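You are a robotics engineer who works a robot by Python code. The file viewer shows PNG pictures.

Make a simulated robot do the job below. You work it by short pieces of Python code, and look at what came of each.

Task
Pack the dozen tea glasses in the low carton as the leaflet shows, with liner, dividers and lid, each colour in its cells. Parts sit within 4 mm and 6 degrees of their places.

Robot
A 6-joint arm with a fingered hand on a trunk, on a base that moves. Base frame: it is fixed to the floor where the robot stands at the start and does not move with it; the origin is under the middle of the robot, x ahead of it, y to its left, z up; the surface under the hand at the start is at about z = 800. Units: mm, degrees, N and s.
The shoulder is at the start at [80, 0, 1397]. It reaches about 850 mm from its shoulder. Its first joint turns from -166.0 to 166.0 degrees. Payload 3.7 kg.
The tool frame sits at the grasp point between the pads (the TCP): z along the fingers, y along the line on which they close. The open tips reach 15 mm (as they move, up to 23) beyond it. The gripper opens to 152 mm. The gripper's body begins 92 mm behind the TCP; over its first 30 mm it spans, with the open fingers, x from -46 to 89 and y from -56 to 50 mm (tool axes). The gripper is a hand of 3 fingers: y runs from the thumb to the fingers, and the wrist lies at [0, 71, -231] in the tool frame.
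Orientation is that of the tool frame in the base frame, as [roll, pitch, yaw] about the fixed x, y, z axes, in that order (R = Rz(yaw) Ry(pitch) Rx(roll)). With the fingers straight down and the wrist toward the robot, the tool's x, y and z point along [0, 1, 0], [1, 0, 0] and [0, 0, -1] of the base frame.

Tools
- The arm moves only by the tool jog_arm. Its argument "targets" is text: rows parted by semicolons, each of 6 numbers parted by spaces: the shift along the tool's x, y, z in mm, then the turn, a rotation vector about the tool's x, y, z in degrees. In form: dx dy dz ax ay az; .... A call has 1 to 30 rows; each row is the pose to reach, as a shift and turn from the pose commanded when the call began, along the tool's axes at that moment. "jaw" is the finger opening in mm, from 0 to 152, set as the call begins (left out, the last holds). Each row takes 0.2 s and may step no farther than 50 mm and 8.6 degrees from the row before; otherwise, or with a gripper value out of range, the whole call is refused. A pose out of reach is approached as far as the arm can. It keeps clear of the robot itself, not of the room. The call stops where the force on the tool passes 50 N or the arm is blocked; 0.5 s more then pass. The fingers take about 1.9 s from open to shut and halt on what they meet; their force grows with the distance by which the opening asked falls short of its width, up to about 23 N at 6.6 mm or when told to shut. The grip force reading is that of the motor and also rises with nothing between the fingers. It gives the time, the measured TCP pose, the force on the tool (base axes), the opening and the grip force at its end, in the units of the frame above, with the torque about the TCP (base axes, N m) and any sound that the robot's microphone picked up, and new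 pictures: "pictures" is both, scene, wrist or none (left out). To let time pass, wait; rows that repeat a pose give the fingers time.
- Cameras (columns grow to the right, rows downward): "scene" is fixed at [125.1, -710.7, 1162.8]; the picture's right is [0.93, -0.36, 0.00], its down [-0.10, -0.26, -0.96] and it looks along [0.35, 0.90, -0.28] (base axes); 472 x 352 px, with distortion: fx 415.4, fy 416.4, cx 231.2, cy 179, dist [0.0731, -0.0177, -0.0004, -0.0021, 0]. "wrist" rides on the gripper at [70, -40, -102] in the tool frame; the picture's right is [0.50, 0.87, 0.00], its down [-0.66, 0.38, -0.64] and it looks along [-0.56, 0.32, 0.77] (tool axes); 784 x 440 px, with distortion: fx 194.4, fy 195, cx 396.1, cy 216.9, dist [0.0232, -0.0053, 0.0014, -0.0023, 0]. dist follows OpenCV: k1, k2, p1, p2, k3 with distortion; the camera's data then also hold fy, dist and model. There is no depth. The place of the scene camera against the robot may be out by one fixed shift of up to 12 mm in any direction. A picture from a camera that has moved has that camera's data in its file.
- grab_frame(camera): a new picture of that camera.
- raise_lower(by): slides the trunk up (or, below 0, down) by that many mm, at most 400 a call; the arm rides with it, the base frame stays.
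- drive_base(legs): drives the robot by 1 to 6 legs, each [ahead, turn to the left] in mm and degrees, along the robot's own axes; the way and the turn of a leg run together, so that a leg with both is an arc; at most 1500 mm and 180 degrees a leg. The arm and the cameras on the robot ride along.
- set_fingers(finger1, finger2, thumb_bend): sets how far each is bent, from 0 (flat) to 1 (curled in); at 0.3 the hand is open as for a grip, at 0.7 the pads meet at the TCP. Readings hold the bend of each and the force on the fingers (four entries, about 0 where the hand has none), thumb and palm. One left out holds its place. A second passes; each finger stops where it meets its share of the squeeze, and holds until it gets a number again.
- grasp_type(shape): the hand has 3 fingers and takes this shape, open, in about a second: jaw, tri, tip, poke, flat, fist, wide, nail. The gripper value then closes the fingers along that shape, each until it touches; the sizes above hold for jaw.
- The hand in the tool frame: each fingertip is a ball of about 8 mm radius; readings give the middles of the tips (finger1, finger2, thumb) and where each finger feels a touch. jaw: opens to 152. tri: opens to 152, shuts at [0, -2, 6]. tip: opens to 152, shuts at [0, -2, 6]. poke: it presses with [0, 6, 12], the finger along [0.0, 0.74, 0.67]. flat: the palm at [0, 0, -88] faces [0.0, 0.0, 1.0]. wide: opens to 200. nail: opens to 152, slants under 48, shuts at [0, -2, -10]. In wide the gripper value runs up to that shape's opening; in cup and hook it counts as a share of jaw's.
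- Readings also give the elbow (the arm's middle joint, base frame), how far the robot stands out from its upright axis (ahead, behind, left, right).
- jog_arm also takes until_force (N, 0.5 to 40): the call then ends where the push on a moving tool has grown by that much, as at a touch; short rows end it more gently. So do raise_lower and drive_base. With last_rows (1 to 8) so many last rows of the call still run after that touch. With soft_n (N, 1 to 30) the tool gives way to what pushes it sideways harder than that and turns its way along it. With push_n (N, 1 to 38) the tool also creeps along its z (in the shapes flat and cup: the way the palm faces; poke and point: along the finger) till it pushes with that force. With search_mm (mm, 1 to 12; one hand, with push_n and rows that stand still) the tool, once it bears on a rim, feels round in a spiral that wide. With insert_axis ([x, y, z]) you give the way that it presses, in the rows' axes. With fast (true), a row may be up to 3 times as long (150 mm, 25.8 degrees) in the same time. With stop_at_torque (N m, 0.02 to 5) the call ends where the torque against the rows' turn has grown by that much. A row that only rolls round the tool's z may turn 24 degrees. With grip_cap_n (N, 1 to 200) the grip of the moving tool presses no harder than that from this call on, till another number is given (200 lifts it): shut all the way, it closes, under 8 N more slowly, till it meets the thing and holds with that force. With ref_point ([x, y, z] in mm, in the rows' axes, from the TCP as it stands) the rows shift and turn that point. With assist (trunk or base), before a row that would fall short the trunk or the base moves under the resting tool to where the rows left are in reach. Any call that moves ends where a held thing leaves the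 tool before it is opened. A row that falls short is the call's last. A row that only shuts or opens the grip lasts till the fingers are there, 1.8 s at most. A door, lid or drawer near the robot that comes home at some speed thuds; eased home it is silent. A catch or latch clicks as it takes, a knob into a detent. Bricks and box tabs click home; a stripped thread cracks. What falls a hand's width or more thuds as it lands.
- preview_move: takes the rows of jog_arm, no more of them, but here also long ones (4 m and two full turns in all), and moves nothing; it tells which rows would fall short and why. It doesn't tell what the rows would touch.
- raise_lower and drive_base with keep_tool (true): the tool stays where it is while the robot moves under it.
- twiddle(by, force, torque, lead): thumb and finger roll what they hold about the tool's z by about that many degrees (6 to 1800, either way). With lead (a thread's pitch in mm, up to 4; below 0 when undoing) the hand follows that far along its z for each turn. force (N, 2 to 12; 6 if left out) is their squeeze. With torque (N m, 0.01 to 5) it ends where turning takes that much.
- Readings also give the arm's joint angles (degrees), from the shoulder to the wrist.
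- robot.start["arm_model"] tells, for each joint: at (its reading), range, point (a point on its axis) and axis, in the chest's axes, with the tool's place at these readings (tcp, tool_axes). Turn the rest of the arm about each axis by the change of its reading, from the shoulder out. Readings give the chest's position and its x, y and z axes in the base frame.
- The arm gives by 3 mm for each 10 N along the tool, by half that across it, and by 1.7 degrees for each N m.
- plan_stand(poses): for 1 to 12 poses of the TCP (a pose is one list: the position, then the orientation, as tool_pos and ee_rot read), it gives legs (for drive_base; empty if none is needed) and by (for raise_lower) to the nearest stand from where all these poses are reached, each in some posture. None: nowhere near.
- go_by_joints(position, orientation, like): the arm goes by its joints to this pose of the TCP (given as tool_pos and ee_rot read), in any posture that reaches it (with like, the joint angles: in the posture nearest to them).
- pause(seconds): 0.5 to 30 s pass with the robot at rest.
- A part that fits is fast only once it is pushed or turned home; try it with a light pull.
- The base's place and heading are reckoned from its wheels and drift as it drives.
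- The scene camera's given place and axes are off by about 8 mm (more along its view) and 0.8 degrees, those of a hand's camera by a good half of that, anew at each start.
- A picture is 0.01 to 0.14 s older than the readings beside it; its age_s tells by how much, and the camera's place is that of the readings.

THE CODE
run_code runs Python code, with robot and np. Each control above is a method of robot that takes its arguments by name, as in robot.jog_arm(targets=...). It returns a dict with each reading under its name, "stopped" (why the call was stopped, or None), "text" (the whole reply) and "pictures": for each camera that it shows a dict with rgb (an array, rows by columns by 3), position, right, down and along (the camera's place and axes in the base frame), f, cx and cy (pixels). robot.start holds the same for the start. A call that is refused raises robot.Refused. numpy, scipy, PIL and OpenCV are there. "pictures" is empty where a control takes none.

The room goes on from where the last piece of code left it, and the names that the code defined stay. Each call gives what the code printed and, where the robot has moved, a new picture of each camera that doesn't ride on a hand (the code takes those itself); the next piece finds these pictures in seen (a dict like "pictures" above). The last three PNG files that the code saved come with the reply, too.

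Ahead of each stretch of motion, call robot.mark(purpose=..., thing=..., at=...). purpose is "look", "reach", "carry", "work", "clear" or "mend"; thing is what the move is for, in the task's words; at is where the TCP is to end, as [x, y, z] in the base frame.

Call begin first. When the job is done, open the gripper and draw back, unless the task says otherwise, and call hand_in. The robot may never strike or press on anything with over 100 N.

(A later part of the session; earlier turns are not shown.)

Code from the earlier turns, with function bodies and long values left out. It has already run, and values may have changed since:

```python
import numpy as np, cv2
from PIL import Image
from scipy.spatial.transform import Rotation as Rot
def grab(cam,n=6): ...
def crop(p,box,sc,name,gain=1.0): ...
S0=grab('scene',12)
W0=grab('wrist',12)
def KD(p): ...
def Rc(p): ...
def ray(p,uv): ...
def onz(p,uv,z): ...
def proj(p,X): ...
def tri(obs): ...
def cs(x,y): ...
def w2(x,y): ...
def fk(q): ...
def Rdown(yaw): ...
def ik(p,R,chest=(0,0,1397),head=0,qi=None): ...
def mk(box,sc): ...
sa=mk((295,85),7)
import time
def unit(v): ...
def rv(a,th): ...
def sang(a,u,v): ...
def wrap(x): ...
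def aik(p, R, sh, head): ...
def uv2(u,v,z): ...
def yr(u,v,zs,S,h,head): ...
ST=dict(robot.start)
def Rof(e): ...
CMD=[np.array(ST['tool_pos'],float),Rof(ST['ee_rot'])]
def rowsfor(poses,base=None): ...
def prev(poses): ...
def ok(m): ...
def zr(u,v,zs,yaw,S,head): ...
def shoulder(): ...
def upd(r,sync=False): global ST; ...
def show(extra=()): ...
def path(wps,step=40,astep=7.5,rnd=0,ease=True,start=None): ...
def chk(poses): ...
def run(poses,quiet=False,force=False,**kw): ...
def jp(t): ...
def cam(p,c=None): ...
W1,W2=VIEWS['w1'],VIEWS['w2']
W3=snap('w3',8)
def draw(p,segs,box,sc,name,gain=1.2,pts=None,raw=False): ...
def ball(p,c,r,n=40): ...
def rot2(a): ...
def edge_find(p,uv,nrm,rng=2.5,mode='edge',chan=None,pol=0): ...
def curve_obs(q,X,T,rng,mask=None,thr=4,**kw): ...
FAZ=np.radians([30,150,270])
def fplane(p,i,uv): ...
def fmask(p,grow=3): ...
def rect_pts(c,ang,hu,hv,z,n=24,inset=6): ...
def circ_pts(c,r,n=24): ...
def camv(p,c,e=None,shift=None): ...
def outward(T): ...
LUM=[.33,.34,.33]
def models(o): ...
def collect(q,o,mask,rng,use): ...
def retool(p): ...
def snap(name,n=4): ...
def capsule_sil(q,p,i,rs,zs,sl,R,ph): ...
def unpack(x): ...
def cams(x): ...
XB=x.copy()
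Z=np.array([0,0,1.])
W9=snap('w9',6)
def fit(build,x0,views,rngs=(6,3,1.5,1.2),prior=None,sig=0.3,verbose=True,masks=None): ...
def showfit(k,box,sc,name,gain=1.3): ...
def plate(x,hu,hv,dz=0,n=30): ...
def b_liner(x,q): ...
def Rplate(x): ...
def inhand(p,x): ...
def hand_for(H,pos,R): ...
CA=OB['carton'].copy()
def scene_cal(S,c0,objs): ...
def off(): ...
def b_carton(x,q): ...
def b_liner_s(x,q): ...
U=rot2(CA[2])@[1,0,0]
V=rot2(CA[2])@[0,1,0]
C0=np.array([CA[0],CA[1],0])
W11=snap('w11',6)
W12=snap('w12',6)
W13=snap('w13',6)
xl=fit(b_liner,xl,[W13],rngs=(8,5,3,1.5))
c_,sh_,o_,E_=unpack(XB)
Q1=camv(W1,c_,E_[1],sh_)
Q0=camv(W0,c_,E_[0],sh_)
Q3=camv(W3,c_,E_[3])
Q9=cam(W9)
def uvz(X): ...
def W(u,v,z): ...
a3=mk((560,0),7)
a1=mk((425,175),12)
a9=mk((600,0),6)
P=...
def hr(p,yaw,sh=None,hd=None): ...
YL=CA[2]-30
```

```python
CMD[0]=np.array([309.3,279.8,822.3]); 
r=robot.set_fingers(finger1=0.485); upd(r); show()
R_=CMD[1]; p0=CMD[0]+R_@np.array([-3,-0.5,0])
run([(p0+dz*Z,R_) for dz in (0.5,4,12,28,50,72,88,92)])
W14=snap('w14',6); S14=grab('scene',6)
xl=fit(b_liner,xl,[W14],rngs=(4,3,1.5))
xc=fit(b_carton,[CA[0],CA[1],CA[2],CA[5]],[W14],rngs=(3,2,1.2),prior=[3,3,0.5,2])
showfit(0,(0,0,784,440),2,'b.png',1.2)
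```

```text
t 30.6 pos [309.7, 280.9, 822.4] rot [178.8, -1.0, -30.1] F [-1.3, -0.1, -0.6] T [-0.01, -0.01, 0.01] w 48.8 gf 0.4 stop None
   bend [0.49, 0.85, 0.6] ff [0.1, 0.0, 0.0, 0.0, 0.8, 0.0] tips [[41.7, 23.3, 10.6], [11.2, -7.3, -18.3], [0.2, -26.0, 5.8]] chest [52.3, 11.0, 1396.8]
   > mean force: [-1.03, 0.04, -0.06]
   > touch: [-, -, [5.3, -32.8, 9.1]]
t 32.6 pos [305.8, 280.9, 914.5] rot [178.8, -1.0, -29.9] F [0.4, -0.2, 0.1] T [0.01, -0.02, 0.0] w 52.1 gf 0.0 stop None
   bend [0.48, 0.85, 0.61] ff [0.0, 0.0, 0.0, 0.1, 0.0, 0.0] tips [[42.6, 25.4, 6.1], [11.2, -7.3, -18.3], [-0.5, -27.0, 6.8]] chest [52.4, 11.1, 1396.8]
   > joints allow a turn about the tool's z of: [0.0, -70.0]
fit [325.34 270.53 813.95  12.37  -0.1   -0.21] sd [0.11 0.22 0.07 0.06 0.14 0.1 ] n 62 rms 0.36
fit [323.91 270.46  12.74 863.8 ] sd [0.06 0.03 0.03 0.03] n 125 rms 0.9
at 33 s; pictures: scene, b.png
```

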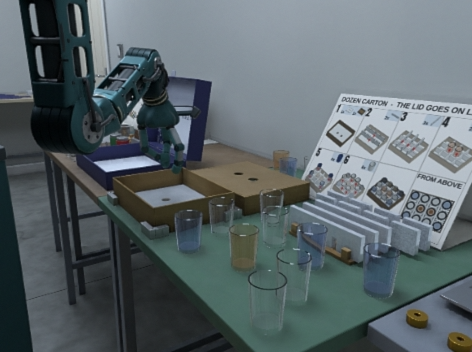

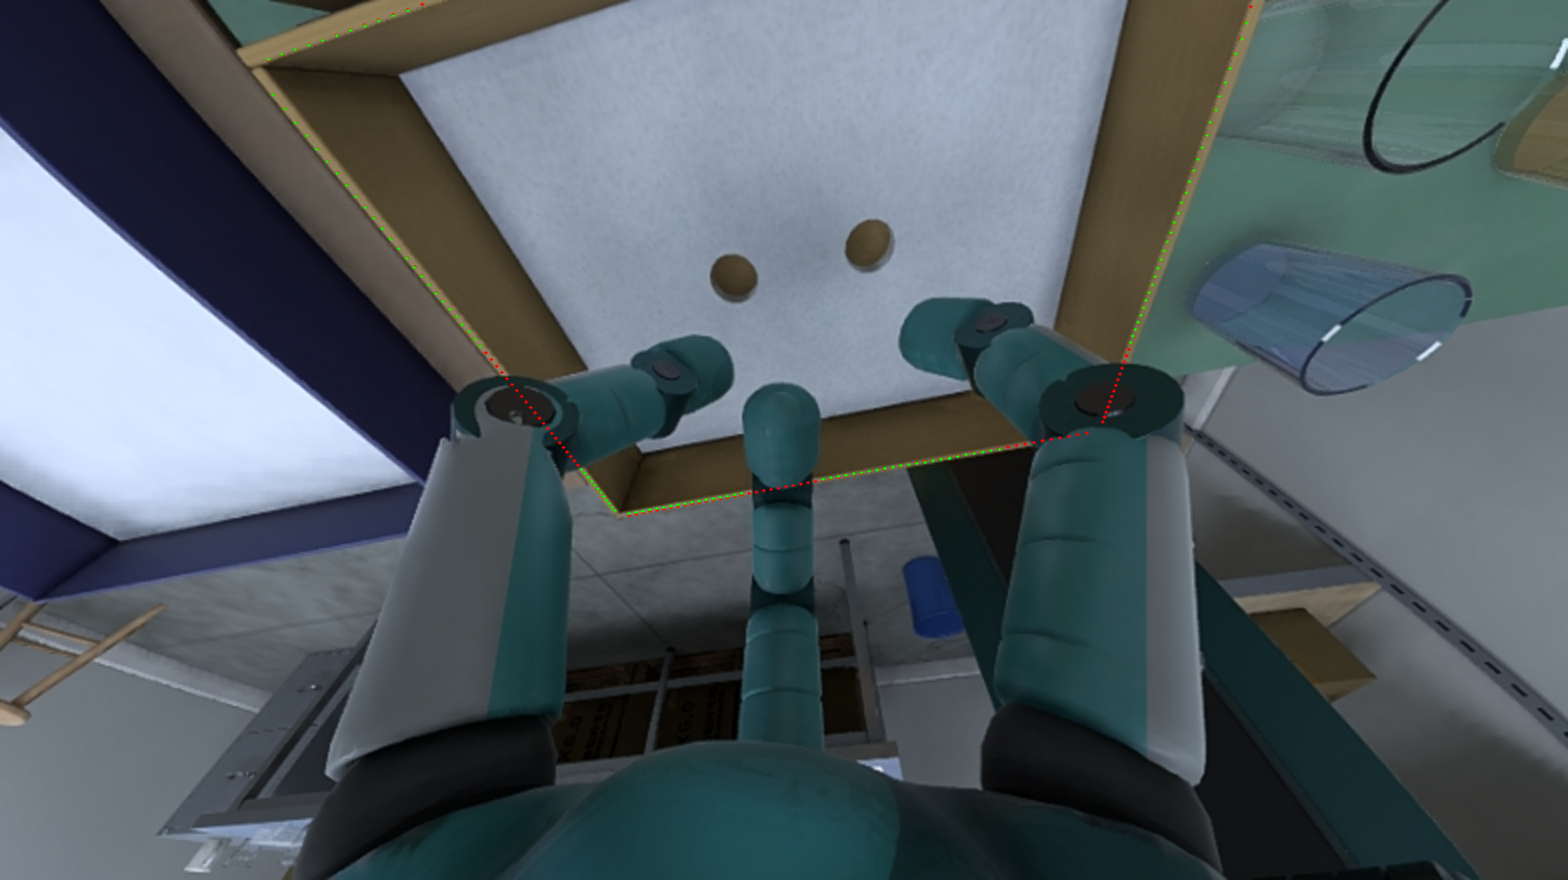

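```python
QS=cam(S0)
print('leaflet bottom',[uvz(x) for x in onz(Q3,[a3(300,15),a3(1200,38)],801)],uvz(onz(QS,sa(1025,1158),801)),uvz(onz(Q1,w2(988,226),801)))
for nm,o in {'panel1/2 bottom cross':[(QS,sa(365,480)),(Q1,w2(1203,363))],'panel 2/3':[(QS,sa(597,540)),(Q0,mk((390,230),7)(397,690))],'panel1/2 b':[(QS,sa(365,480)),(Q0,mk((390,230),7)(535,578))],'FROM':[(QS,sa(862,607)),(Q0,mk((390,230),7)(283,780))]}.items():
    X,e=tri(o); print(nm,uvz(X),np.abs(e).max())
WT_=3.0
def b_rim(x,q):
    out=[]
    for s_,kw in ((1,dict(thr=4)),(-1,dict(chan=[1,1,0],thr=5))):
        X,T,s=rect_pts(x[:2],x[2],x[4]+s_*x[6]/2,x[5]+s_*x[6]/2,x[3],60,8)
        uv=proj(q,X); uv2_=proj(q,X+outward(T)*x[6]*-s_); wpx=np.linalg.norm(uv-uv2_,axis=1)
        sel=wpx>2.6
        if b_rim.sel is not None: sel&=b_rim.sel(X,s)
        out.append((X,T,kw,sel))
    X,T,s=rect_pts(x[:2],x[2],x[4],x[5],x[3],60,8)
    sel=np.linalg.norm(proj(q,X+outward(T)*1.5)-proj(q,X-outward(T)*1.5),axis=1)<2.2
    if b_rim.sel is not None: sel&=b_rim.sel(X,s)
    out.append((X,T,dict(mode='ridge',chan=[1,0,0],pol=1,thr=4),sel))
    return out
b_rim.sel=None
x0=[CA[0],CA[1],CA[2],CA[5],CA[3],CA[4],3.0]
for Wv in (W11,W12,W13,W14):
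    xr=fit(b_rim,x0,[Wv],rngs=(2,1.5,1.2),prior=[3,3,.5,2,.3,.3,.5])
showfit(0,(100,0,660,280),3,'a.png')
```

```text
leaflet bottom [array([ 341.97, -213.41,  801.  ]), array([ 342.02, -353.5 ,  801.  ])] [ 342.96 -495.57  801.  ] [353.74 -76.89 801.  ]
panel1/2 bottom cross [ 410.95 -185.58  926.02] 0.8
panel 2/3 [ 412.06 -286.16  924.31] 0.4
panel1/2 b [ 411.23 -185.23  925.92] 0.4
FROM [ 409.52 -385.33  924.06] 0.5
fit [323.48 272.1   12.19 862.85  99.34 132.95   4.03] sd [0.13 0.03 0.04 0.18 0.19 0.24 0.04] n 156 rms 0.84
fit [322.22 270.95  12.16 863.08  99.07 133.18   1.24] sd [0.48 0.14 0.1  0.14 0.3  0.3  0.08] n 60 rms 0.65
fit [322.18 269.69  12.11 863.09  99.07 133.14   4.75] sd [0.47 0.11 0.05 0.14 0.3  0.3  0.07] n 145 rms 0.55
fit [322.54 271.32  12.31 862.17  99.14 133.09   3.49] sd [0.12 0.04 0.03 0.28 0.18 0.24 0.06] n 158 rms 0.43
at 33 s; pictures: a.png
```

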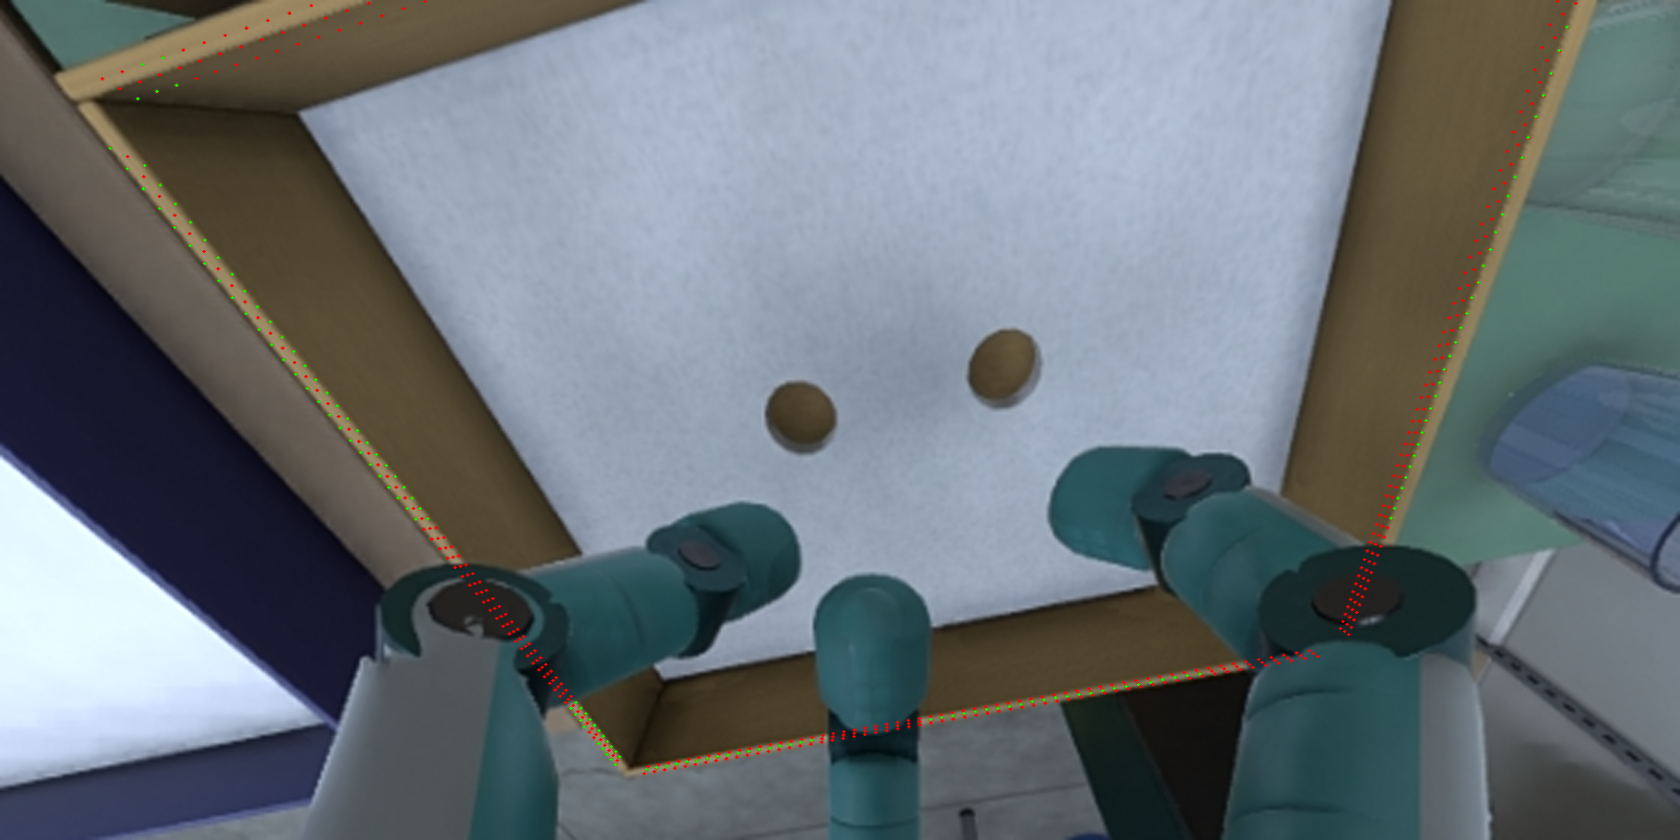

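```python
def b_rim(x,q):
    out=[]
    for s_,kw in ((1,dict(chan=[1,0,-0.3],pol=-1,thr=3)),(-1,dict(chan=[1,1,0],pol=1,thr=5))):
        X,T,s=rect_pts(x[:2],x[2],x[4]+s_*x[6]/2,x[5]+s_*x[6]/2,x[3],60,8)
        wpx=np.linalg.norm(proj(q,X)-proj(q,X-outward(T)*3*s_),axis=1)
        sel=wpx>2.6
        if b_rim.sel is not None: sel&=b_rim.sel(X,s)
        out.append((X,T,kw,sel))
    X,T,s=rect_pts(x[:2],x[2],x[4],x[5],x[3],60,8)
    sel=np.linalg.norm(proj(q,X+outward(T)*1.5)-proj(q,X-outward(T)*1.5),axis=1)<2.4
    if b_rim.sel is not None: sel&=b_rim.sel(X,s)
    out.append((X,T,dict(mode='ridge',chan=[1,0,0],pol=1,thr=4),sel))
    return out
b_rim.sel=None
for Wv in (W11,W12,W13,W14):
    xr=fit(b_rim,x0,[Wv],rngs=(7,4,2,1.5),prior=[3,3,.5,2,.3,.3,.3])
showfit(0,(100,0,660,280),3,'a.png')
robot.mark(purpose='reach',thing='long divider',at=[700,13,858])
run(path([(W(312,-332,985),Rdown(YL))],step=45),jaw=26)
W15=snap('w15',6)
crop(W15,(0,0,784,440),2,'b.png',1.2)
```

```text
fit [324.73 272.45  12.19 862.27  98.19 133.78   3.92] sd [0.12 0.03 0.03 0.18 0.18 0.24 0.03] n 185 rms 0.81
fit [324.48 271.38  12.13 863.94  99.04 133.15   4.68] sd [0.47 0.1  0.06 0.13 0.3  0.3  0.06] n 129 rms 1.0
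fit [324.68 272.7   12.08 864.23  99.04 133.15   4.72] sd [0.47 0.1  0.06 0.13 0.3  0.3  0.06] n 128 rms 0.95
fit [324.66 269.9   12.32 864.04  98.99 133.24   3.61] sd [0.12 0.03 0.03 0.27 0.18 0.24 0.03] n 194 rms 0.46
t 35.9 pos [695.6, 13.4, 987.8] rot [-180.0, -0.2, -17.7] F [0.1, 0.3, -0.3] T [-0.01, -0.03, 0.0] w 26.5 gf 0.0 stop None
   bend [0.63, 0.63, 0.63] ff [0.0, 0.1, 0.1, 0.0, 0.0, 0.0] tips [[17.5, 10.8, 6.7], [-18.3, 10.8, 6.3], [0.1, -21.4, 6.1]] chest [52.5, 10.9, 1396.8]
   > joints allow a turn about the tool's z of: [60.0, -10.0]
at 36 s; pictures: scene, a.png, b.png
```

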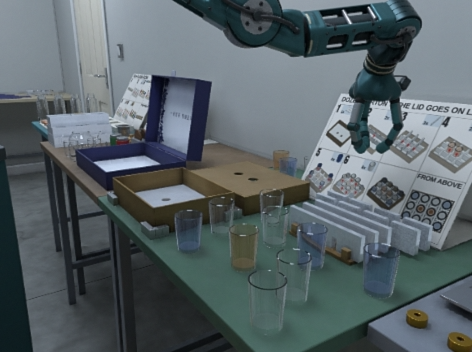

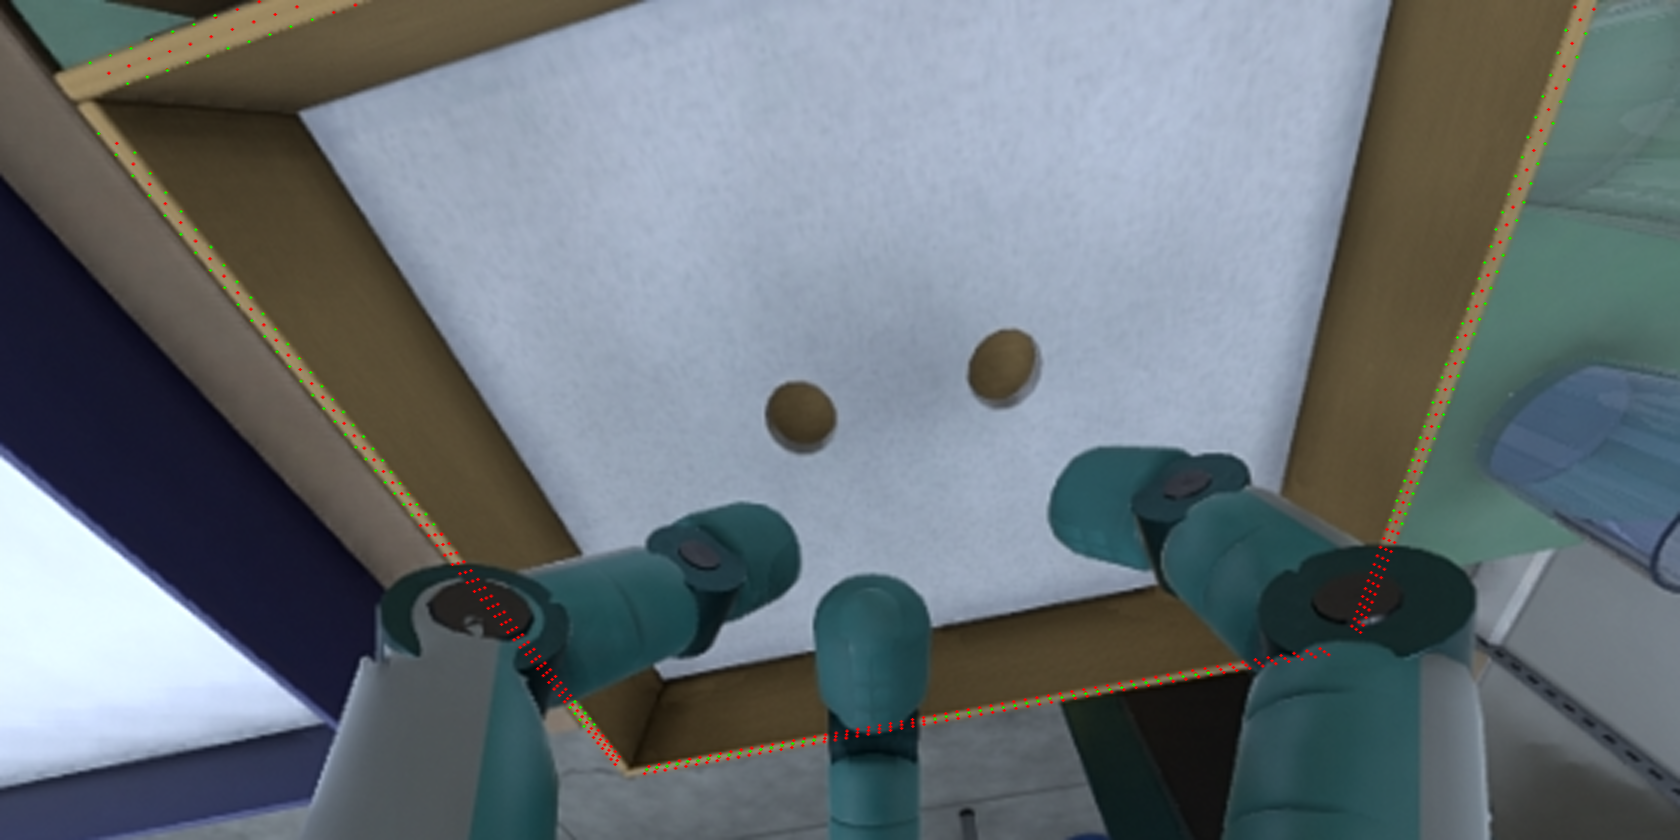

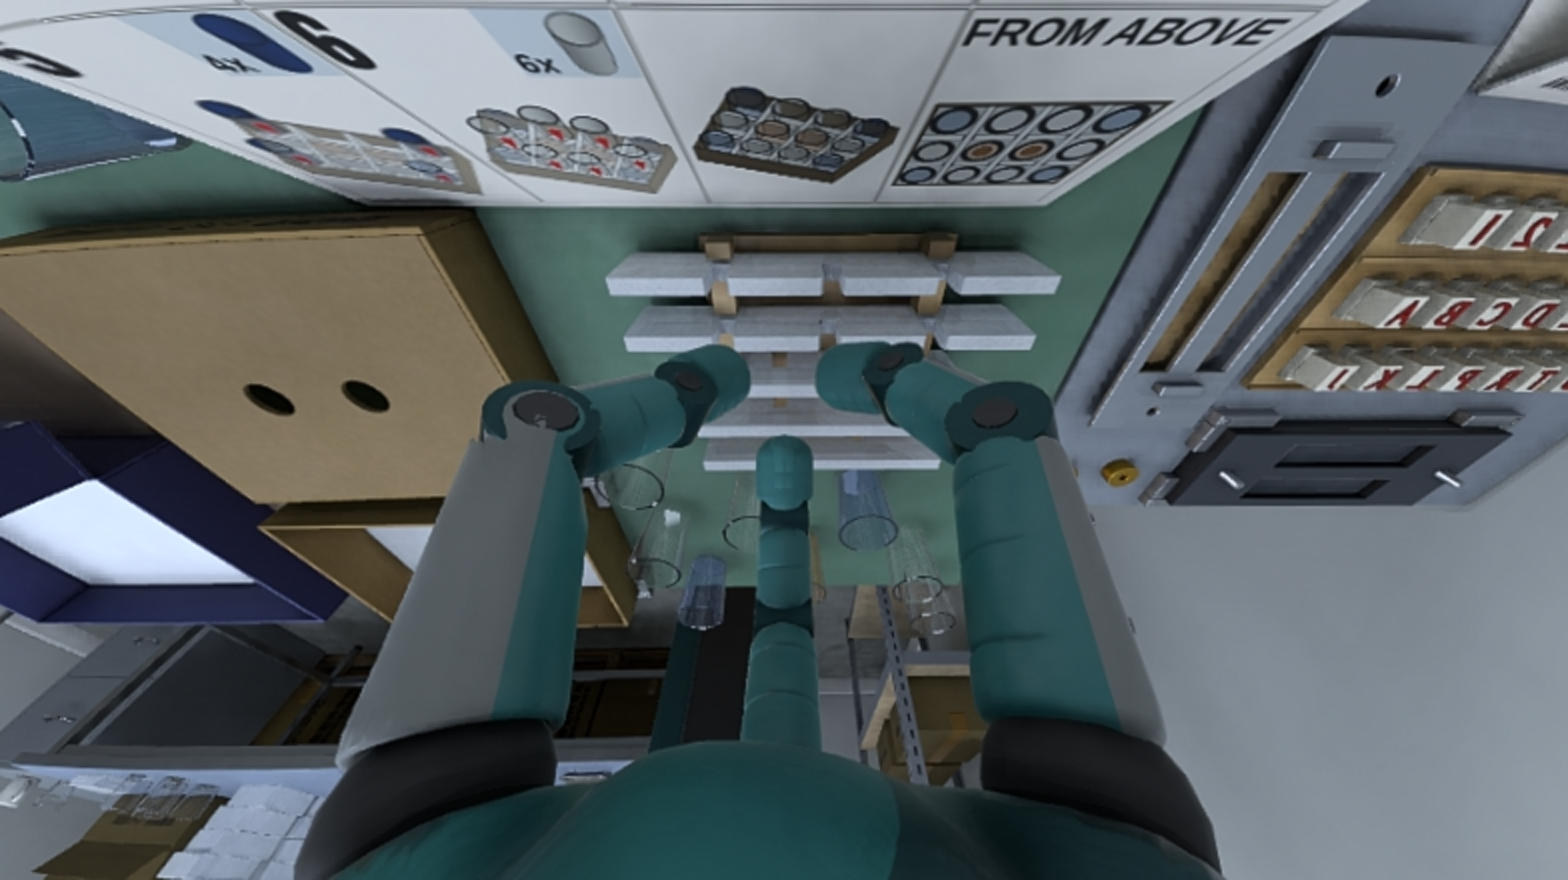

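```python
import re,json
def ptips(row):
    t=robot.preview_move(targets=row)['text']; return np.array(json.loads(t.split('(base frame):')[1].strip().split('\n')[0]))
def sync_cmd(verbose=True):
    base=ptips('0 0 0 0 0 0')
    p=np.mean([base.mean(0)]+[ptips(r).mean(0) for r in ('0 0 0 179.99 0 0','0 0 0 0 179.99 0','0 0 0 0 0 179.99')],0)
    M_=np.array([(ptips(r)-base).mean(0)/3000 for r in ('3000 0 0 0 0 0','0 3000 0 0 0 0')]); M_=np.vstack([M_,np.cross(M_[0],M_[1])]).T
    Uu,_,Vt=np.linalg.svd(M_); R=Uu@Vt
    if verbose: print('cmd',p,Rot.from_matrix(R).as_euler('xyz',degrees=True),'was',CMD[0],Rot.from_matrix(CMD[1]).as_euler('xyz',degrees=True),'read',ST['tool_pos'],ST['ee_rot'])
    CMD[0],CMD[1]=p,R
t=time.time(); sync_cmd(); print(time.time()-t)
crop(W15,(290,105,545,245),6,'a.png',1.3)
```

```text
Traceback (most recent call last):
  File "code43", line 12, in <module>
    t=time.time(); sync_cmd(); print(time.time()-t)
                   ~~~~~~~~^^
  File "code43", line 8, in sync_cmd
    M_=np.array([(ptips(r)-base).mean(0)/3000 for r in ('3000 0 0 0 0 0','0 3000 0 0 0 0')]); M_=np.vstack([M_,np.cross(M_[0],M_[1])]).T
                  ~~~~~^^^
  File "code43", line 4, in ptips
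    t=robot.preview_move(targets=row)['text']; return np.array(json.loads(t.split('(base frame):')[1].strip().split('\n')[0]))
      ~~~~~~~~~~~~~~~~~~^^^^^^^^^^^^^
Refused: 3000.0 is not a number from -1500 to 1500
at 36 s; pictures: scene
```

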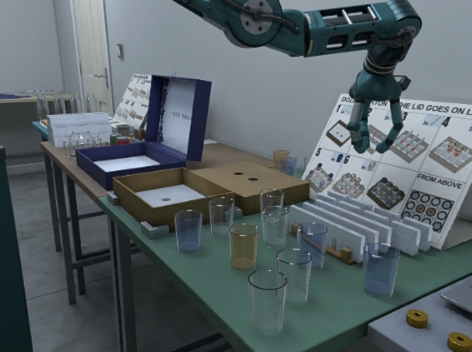

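```python
def sync_cmd(verbose=True):
    base=ptips('0 0 0 0 0 0')
    p=np.mean([base.mean(0)]+[ptips(r).mean(0) for r in ('0 0 0 179.99 0 0','0 0 0 0 179.99 0','0 0 0 0 0 179.99')],0)
    M_=np.array([(ptips(r)-base).mean(0)/1400 for r in ('1400 0 0 0 0 0','0 1400 0 0 0 0')]); M_=np.vstack([M_,np.cross(M_[0],M_[1])]).T
    Uu,_,Vt=np.linalg.svd(M_); R=Uu@Vt
    if verbose: print('cmd',p,Rot.from_matrix(R).as_euler('xyz',degrees=True),'was',CMD[0],Rot.from_matrix(CMD[1]).as_euler('xyz',degrees=True),'read',ST['tool_pos'],ST['ee_rot'])
    CMD[0],CMD[1]=p,R
t=time.time(); sync_cmd(); print(time.time()-t)
crop(W15,(290,105,545,245),6,'a.png',1.3)
```

```text
cmd [697.33  13.   986.  ] [-179.84   -0.1   -17.89] was [698.4   12.66 985.  ] [180.     0.   -17.78] read [695.6, 13.4, 987.8] [-180.0, -0.2, -17.7]
1.620469093322754
at 36 s; pictures: scene, a.png
```

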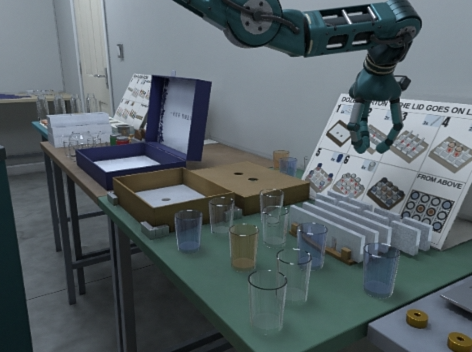

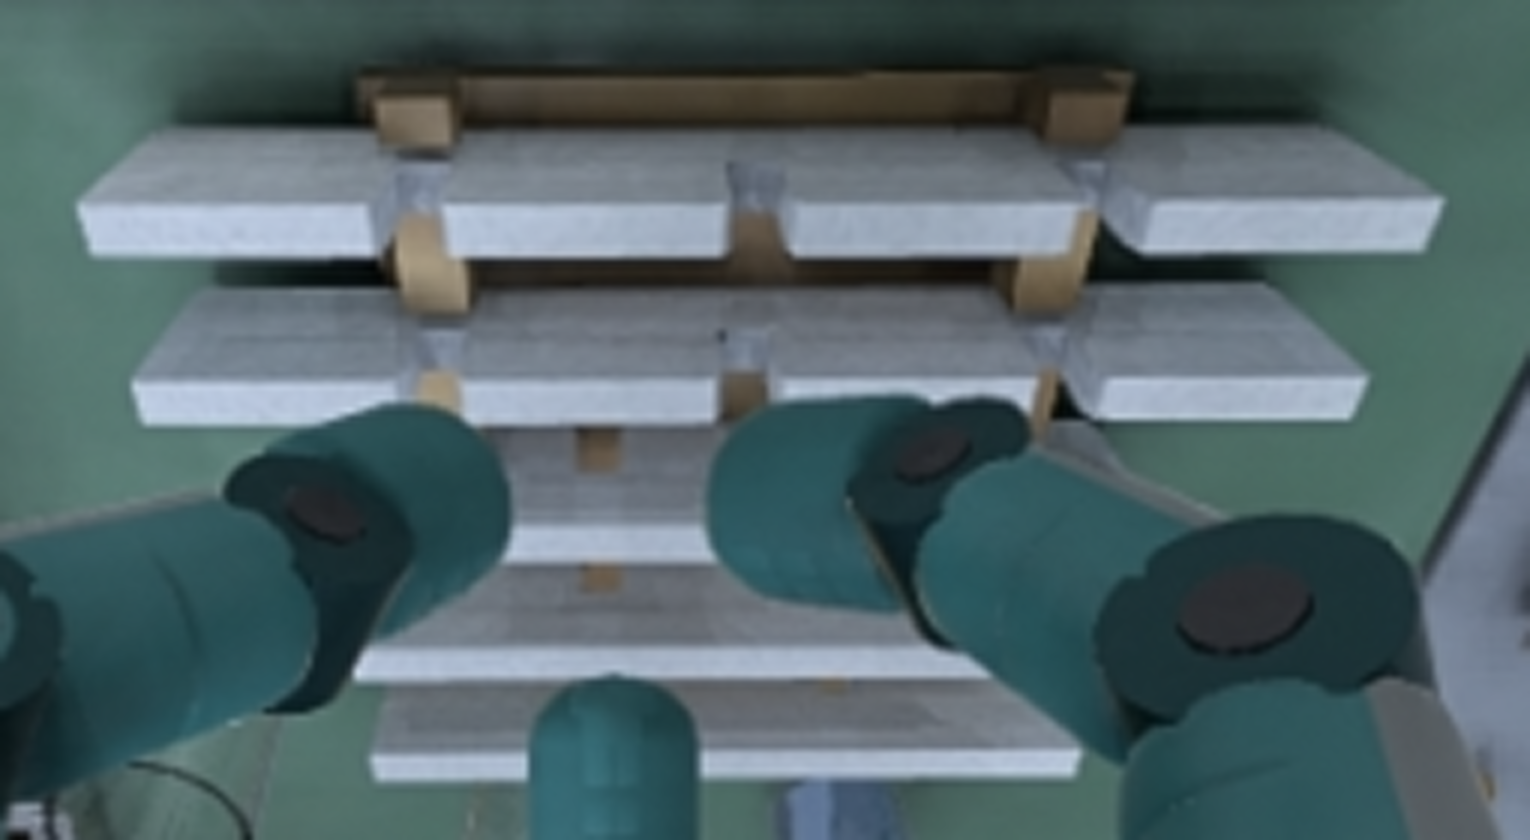

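```python
r=robot.raise_lower(by=-105); upd(r); show(); sync_cmd()
W16=snap('w16',6)
crop(W16,(0,0,784,440),2,'b.png',1.2)
crop(W16,(160,100,690,260),3,'a.png',1.3)
```

```text
t 37.7 pos [696.4, 12.7, 882.4] rot [-180.0, -0.2, -17.7] F [-0.3, 0.5, 0.4] T [0.01, -0.01, 0.01] w 26.5 gf 0.1 stop None
   bend [0.63, 0.63, 0.63] ff [0.1, 0.0, 0.1, 0.0, 0.1, 0.0] tips [[17.5, 10.8, 6.7], [-18.3, 10.8, 6.3], [0.1, -21.4, 6.1]] chest [51.6, 11.4, 1290.9]
cmd [696.5  13.  882. ] [-179.84   -0.12  -17.87] was [697.33  13.   986.  ] [-179.84   -0.1   -17.89] read [696.4, 12.7, 882.4] [-180.0, -0.2, -17.7]
at 38 s; pictures: scene, b.png, a.png
```

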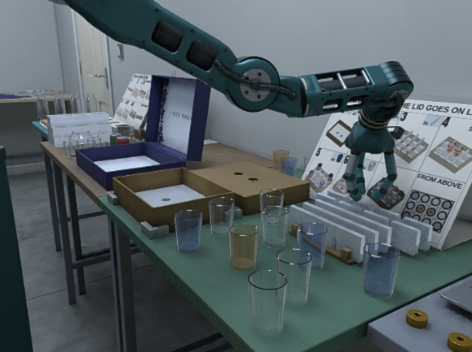

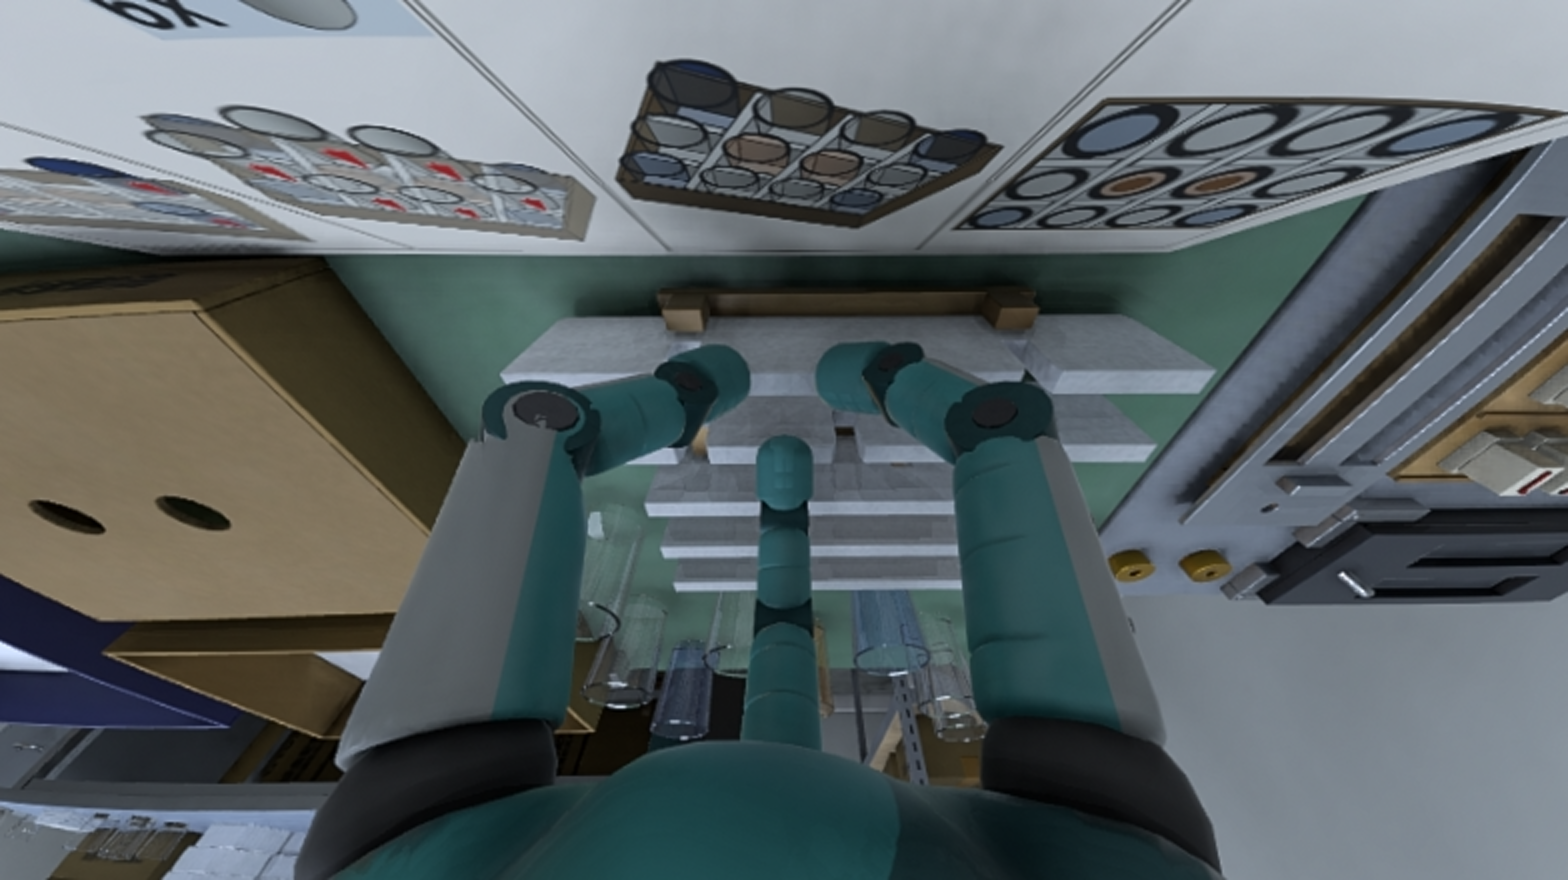

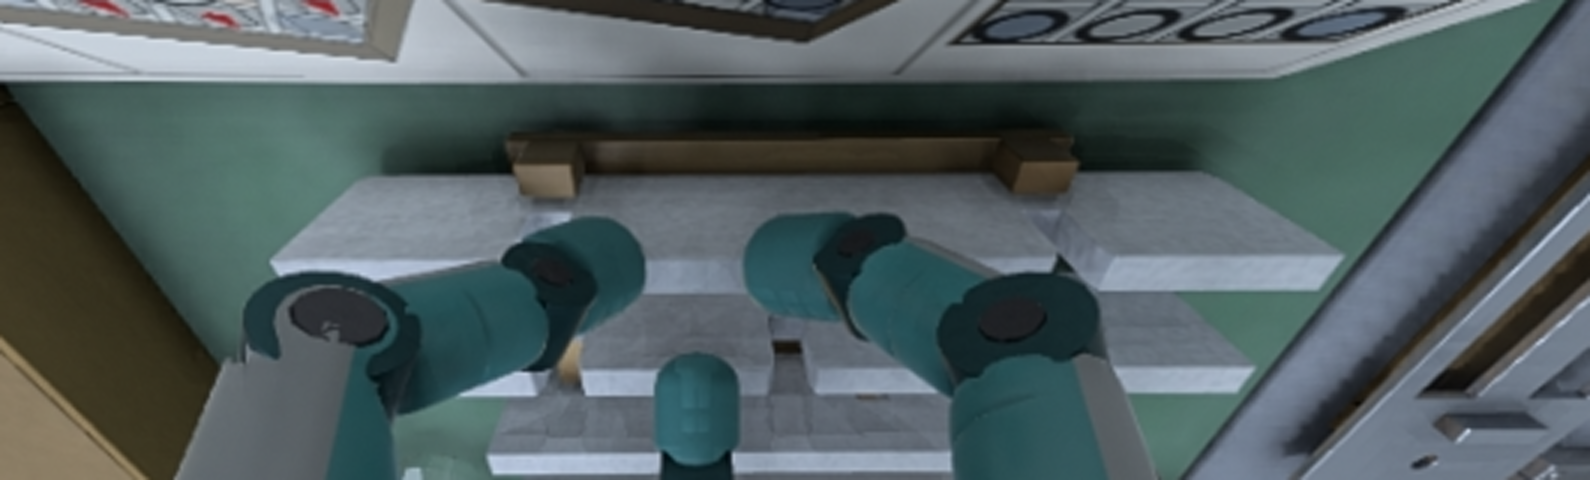

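```python
def fmask(p,grow=1):
    m=np.zeros(p['img'].shape[:2],np.uint8); q=cam(p)
    tips=p.get('tips',np.array(robot.start['fingertips']))
    for i in range(3):
        r=np.hypot(*tips[i][:2])*np.sign(tips[i][0]*np.cos(FAZ[i])+tips[i][1]*np.sin(FAZ[i])); I=lambda v:np.interp(r,[8,21,41,84],v)
        k=[(39,-92,10.5),(I([48,54,62,68]),I([-41,-42,-44,-47]),11),(I([27,39,55,83]),I([-6,-7,-9,-13]),10.5),(r+2.75,tips[i][2]+.5,11)]
        for a,b in zip(k[:-1],k[1:]):
            for t in np.linspace(0,1,12):
                rr,z,R=np.array(a)*(1-t)+np.array(b)*t
                if z<-86: continue
                c=p['tp']+p['tR']@np.array([rr*np.cos(FAZ[i]),rr*np.sin(FAZ[i]),z])
                uv=proj(q,ball(p,c,R,16)); uv=uv[uv[:,0]>-5000]
                if len(uv)>3: cv2.fillConvexPoly(m,cv2.convexHull(np.clip(uv,-2000,3000).astype(np.int32)),1)
    m[362:,130:660]=1
    im=cv2.GaussianBlur(p['img'],(0,0),0.7); R_,G_,B_=im[...,0],im[...,1],im[...,2]
    teal=((B_-R_)>0.28*B_)&(np.abs(G_-B_)<0.16*B_)
    m|=(teal&(cv2.dilate(m,np.ones((15,15),np.uint8))>0)).astype(np.uint8)
    return cv2.dilate(m,np.ones((2*grow+3,2*grow+3),np.uint8))>0
m=fmask(W16); Image.fromarray(np.clip(W16['img']*(1+m[...,None]*np.array([1.5,0,0])),0,255).astype(np.uint8)).resize((1568,880)).save('c.png')
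def seg(a,b,n,ins=2):
    a=np.array(a,float);b=np.array(b,float);L=np.linalg.norm(b-a); t=np.linspace(ins/L,1-ins/L,n)[:,None]; return a+(b-a)*t,np.tile((b-a)/L,(n,1))
def div_edges(x,hl,ht,H,q,slots=(),top_slots=True,which=None):
    """x: top centre xyz, angle of the normal, pitch about the normal, lean about the length. local: x normal, y length"""
    R=Rplate(x); o=np.array(x[:3]); cl=R.T@(q['position']-o); s=1 if cl[0]>0 else -1; out=[]
    def add(nm,a,b,n,kw,slot=False):
        X,T=seg(a,b,n); sel=np.ones(n,bool)
        if slot:
            for v in slots: sel&=np.abs(X[:,1]-v)>9.5
        if which is not None and nm not in which: sel[:]=False
        out.append((X@R.T+o,T@R.T,kw,sel))
    E=dict(thr=4)
    add('topfront',(s*ht,-hl,0),(s*ht,hl,0),60,dict(chan=LUM,thr=3),top_slots)
    add('topback',(-s*ht,-hl,0),(-s*ht,hl,0),60,E,top_slots)
    add('bottom',(s*ht,-hl,-H),(s*ht,hl,-H),60,E,not top_slots)
    for e in (1,-1):
        add('topend',(-ht,e*hl,0),(ht,e*hl,0),4,E)
        add('end',(s*ht,e*hl,0),(s*ht,e*hl,-H),10,E)
    return out
def b_L(x,q): return div_edges(x[:6],x[6],x[7],x[8],q,(-68.1,0,68.1))
xL2=fit(b_L,[*W(310,-360,859),CA[2],0,0,130.4,4.5,49],[W15,W16],rngs=(4,3,2,1.5),prior=[5,5,5,1,.3,2,2,1,3])
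print(uvz(xL2[:3]))
showfit(0,(290,105,545,245),6,'a.png'); showfit(1,(230,130,630,240),4,'b.png')
```

```text
fit [699.55 -15.17 855.91  12.35  -0.05   0.16 132.75   5.14  51.54] sd [0.1  0.22 0.2  0.05 0.11 0.13 0.17 0.03 0.31] n 296 rms 0.71
[ 307.23 -359.45  855.91]
at 38 s; pictures: c.png, a.png, b.png
```

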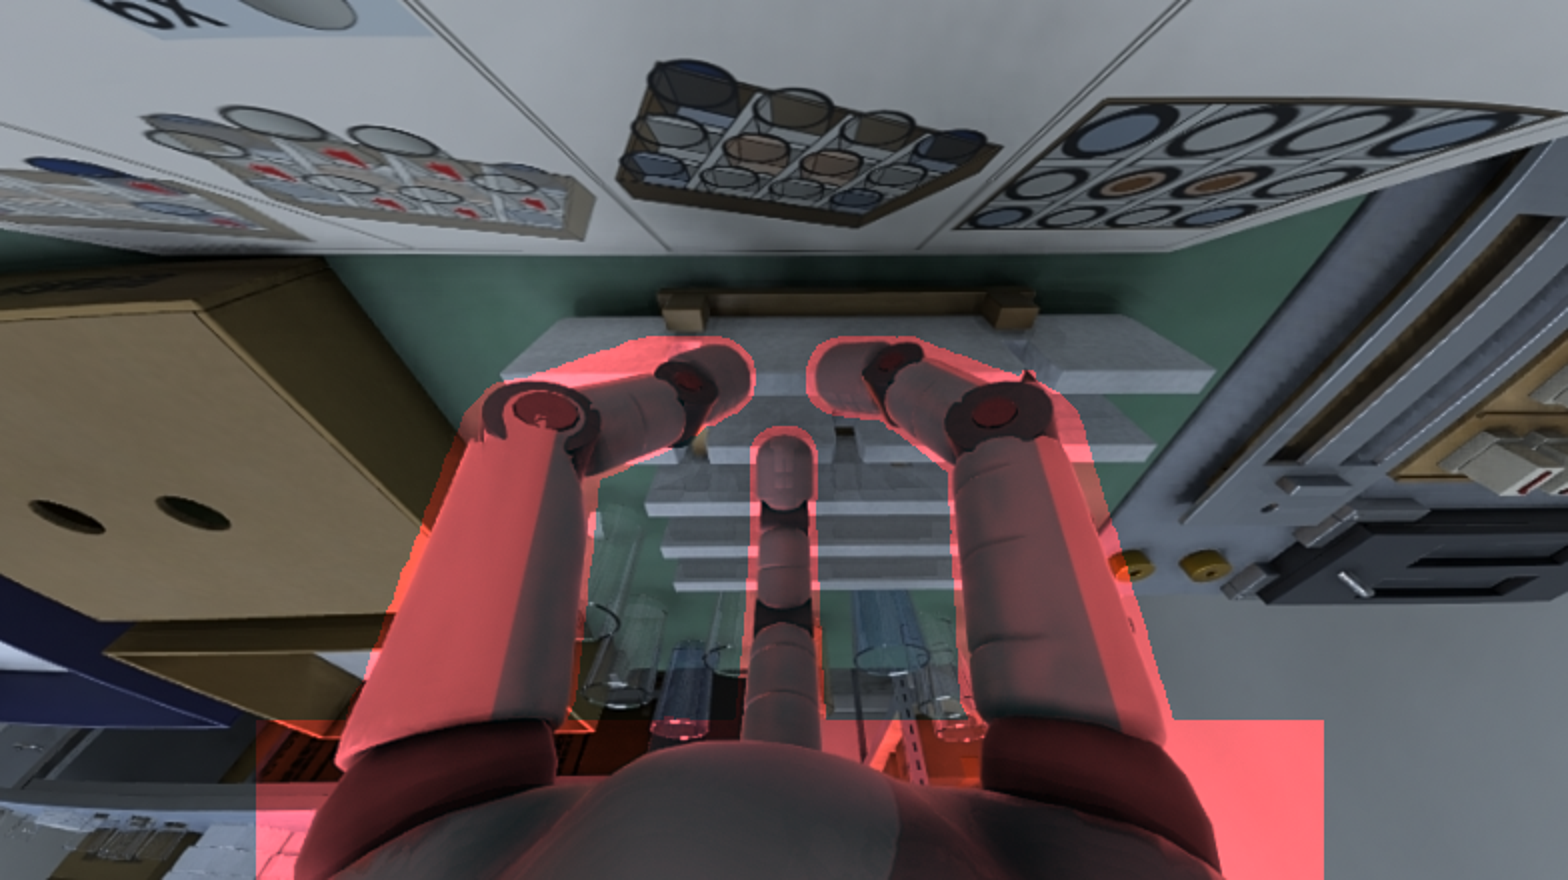

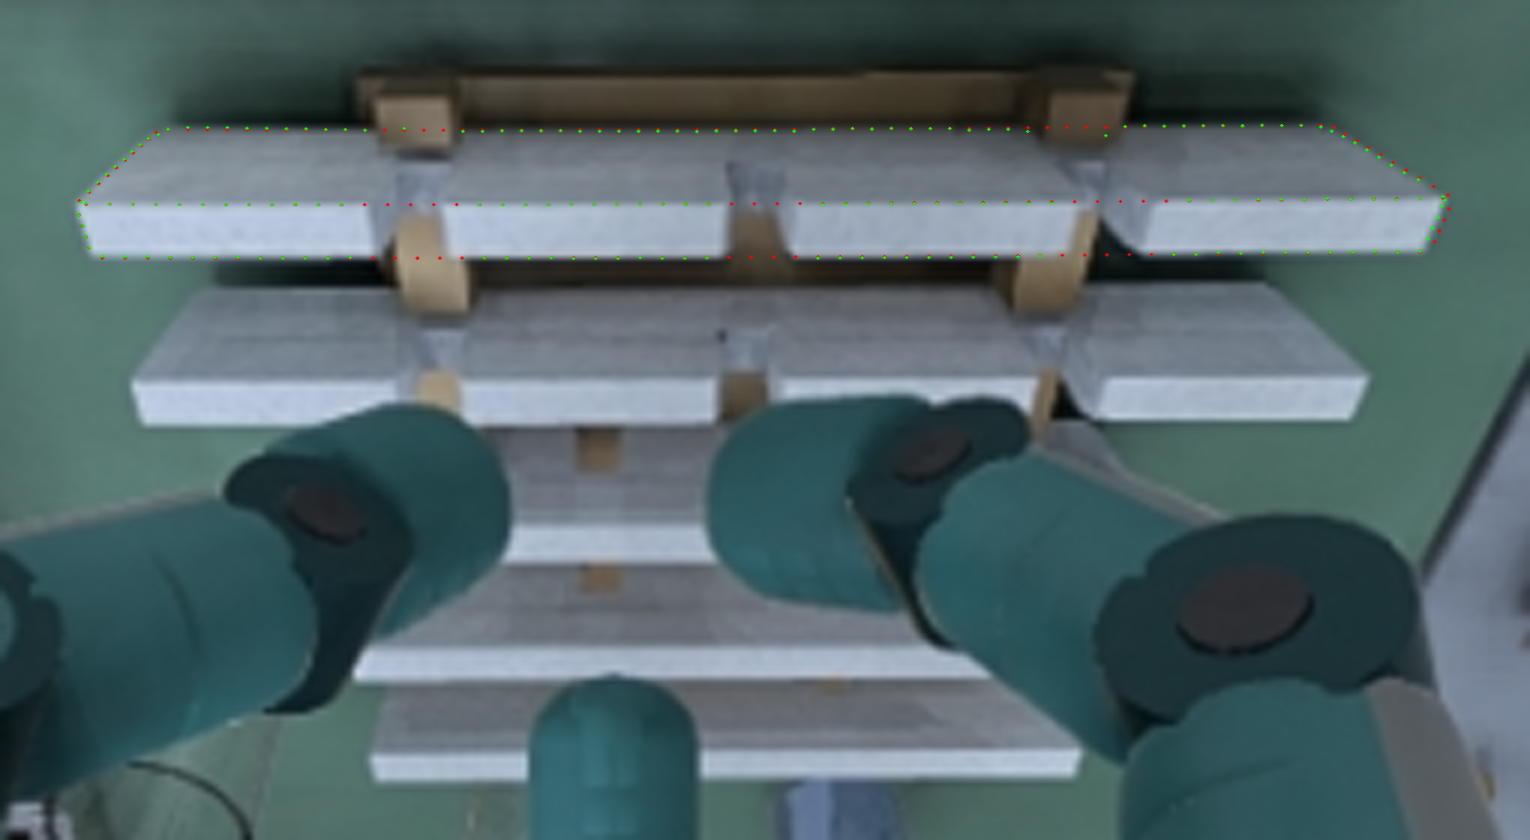

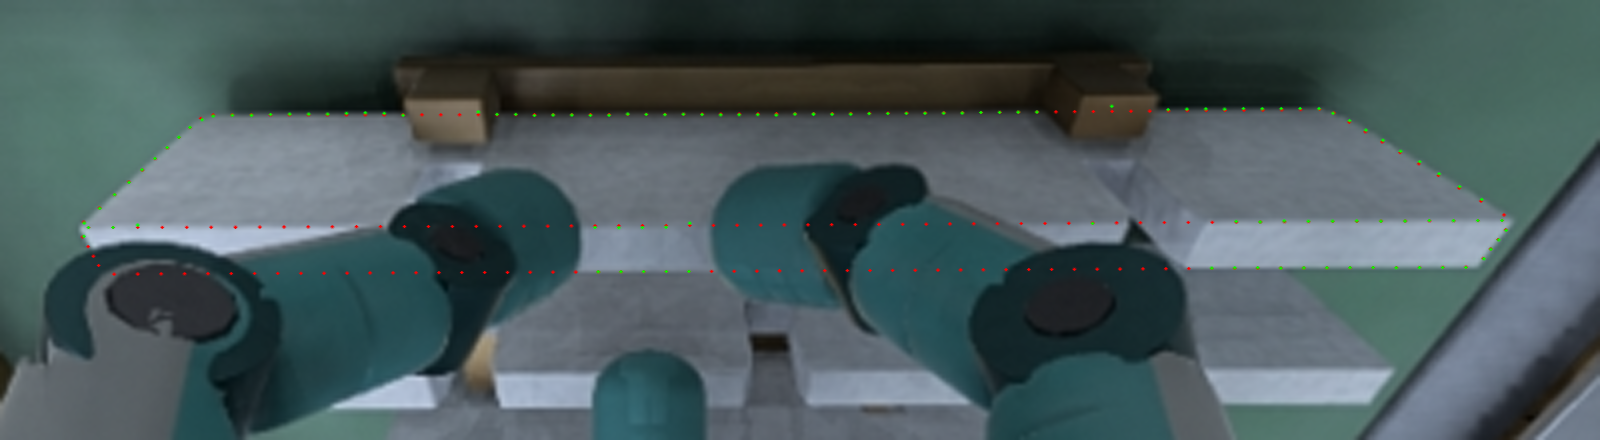

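```python
DHL,DHT,DH=130.4,5.0,50.0
def b_L(x,q): return div_edges(x[:6],DHL,DHT,DH,q,(-68.1,0,68.1))
xL=fit(b_L,[*W(308.5,-359.4,858),CA[2],0,0],[W16],rngs=(3,2,1.5),prior=[5,5,5,1,.5,2]); print(uvz(xL[:3]))
def rel(p,R=None):
    """command that brings the read pose to (p,R)"""
    pr=np.array(ST['tool_pos']); Rr=Rof(ST['ee_rot'])
    return CMD[0]+(np.array(p)-pr), (CMD[1] if R is None else R@Rr.T@CMD[1])
n_=rot2(xL[3])@[1,0,0]; l_=rot2(xL[3])@[0,1,0]
g=xL[:3]+4.5*n_+31*l_+(-7+6.2)*Z; Rg=Rdown(xL[3]-30)
pg,Rg=rel(g,Rg); print(g,pg,Rot.from_matrix(Rg).as_euler('xyz',degrees=True))
run([(pg+dz*Z,Rg) for dz in (21,18,15,12,9,6,4,2,0)],jaw=21,until_force=5)
W17=snap('w17',4); crop(W17,(230,130,630,260),4,'a.png',1.3)
```

```text
fit [700.86 -14.41 858.16  12.42  -0.13  -0.19] sd [0.15 0.43 0.13 0.1  0.19 0.08] n 122 rms 0.67
[ 308.67 -358.98  858.16]
[698.59  16.83 857.36] [698.69  17.13 856.96] [-179.84    0.08  -17.76]
t 39.8 pos [699.3, 15.9, 858.6] rot [-180.0, -0.1, -17.9] F [0.7, 0.3, 2.3] T [0.0, 0.06, -0.01] w 19.5 gf 0.1 stop None
   bend [0.65, 0.65, 0.65] ff [0.0, 1.9, 0.0, 0.0, 0.0, 0.0] tips [[15.6, 8.7, 5.8], [-15.5, 8.3, 5.7], [-0.2, -18.5, 6.6]] chest [51.6, 11.5, 1291.0]
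   > touch: [-, [-32.9, 19.5, 0.6], -]
   > joints allow a turn about the tool's z of: [60.0, 0.0]
at 40 s; pictures: scene, a.png
```

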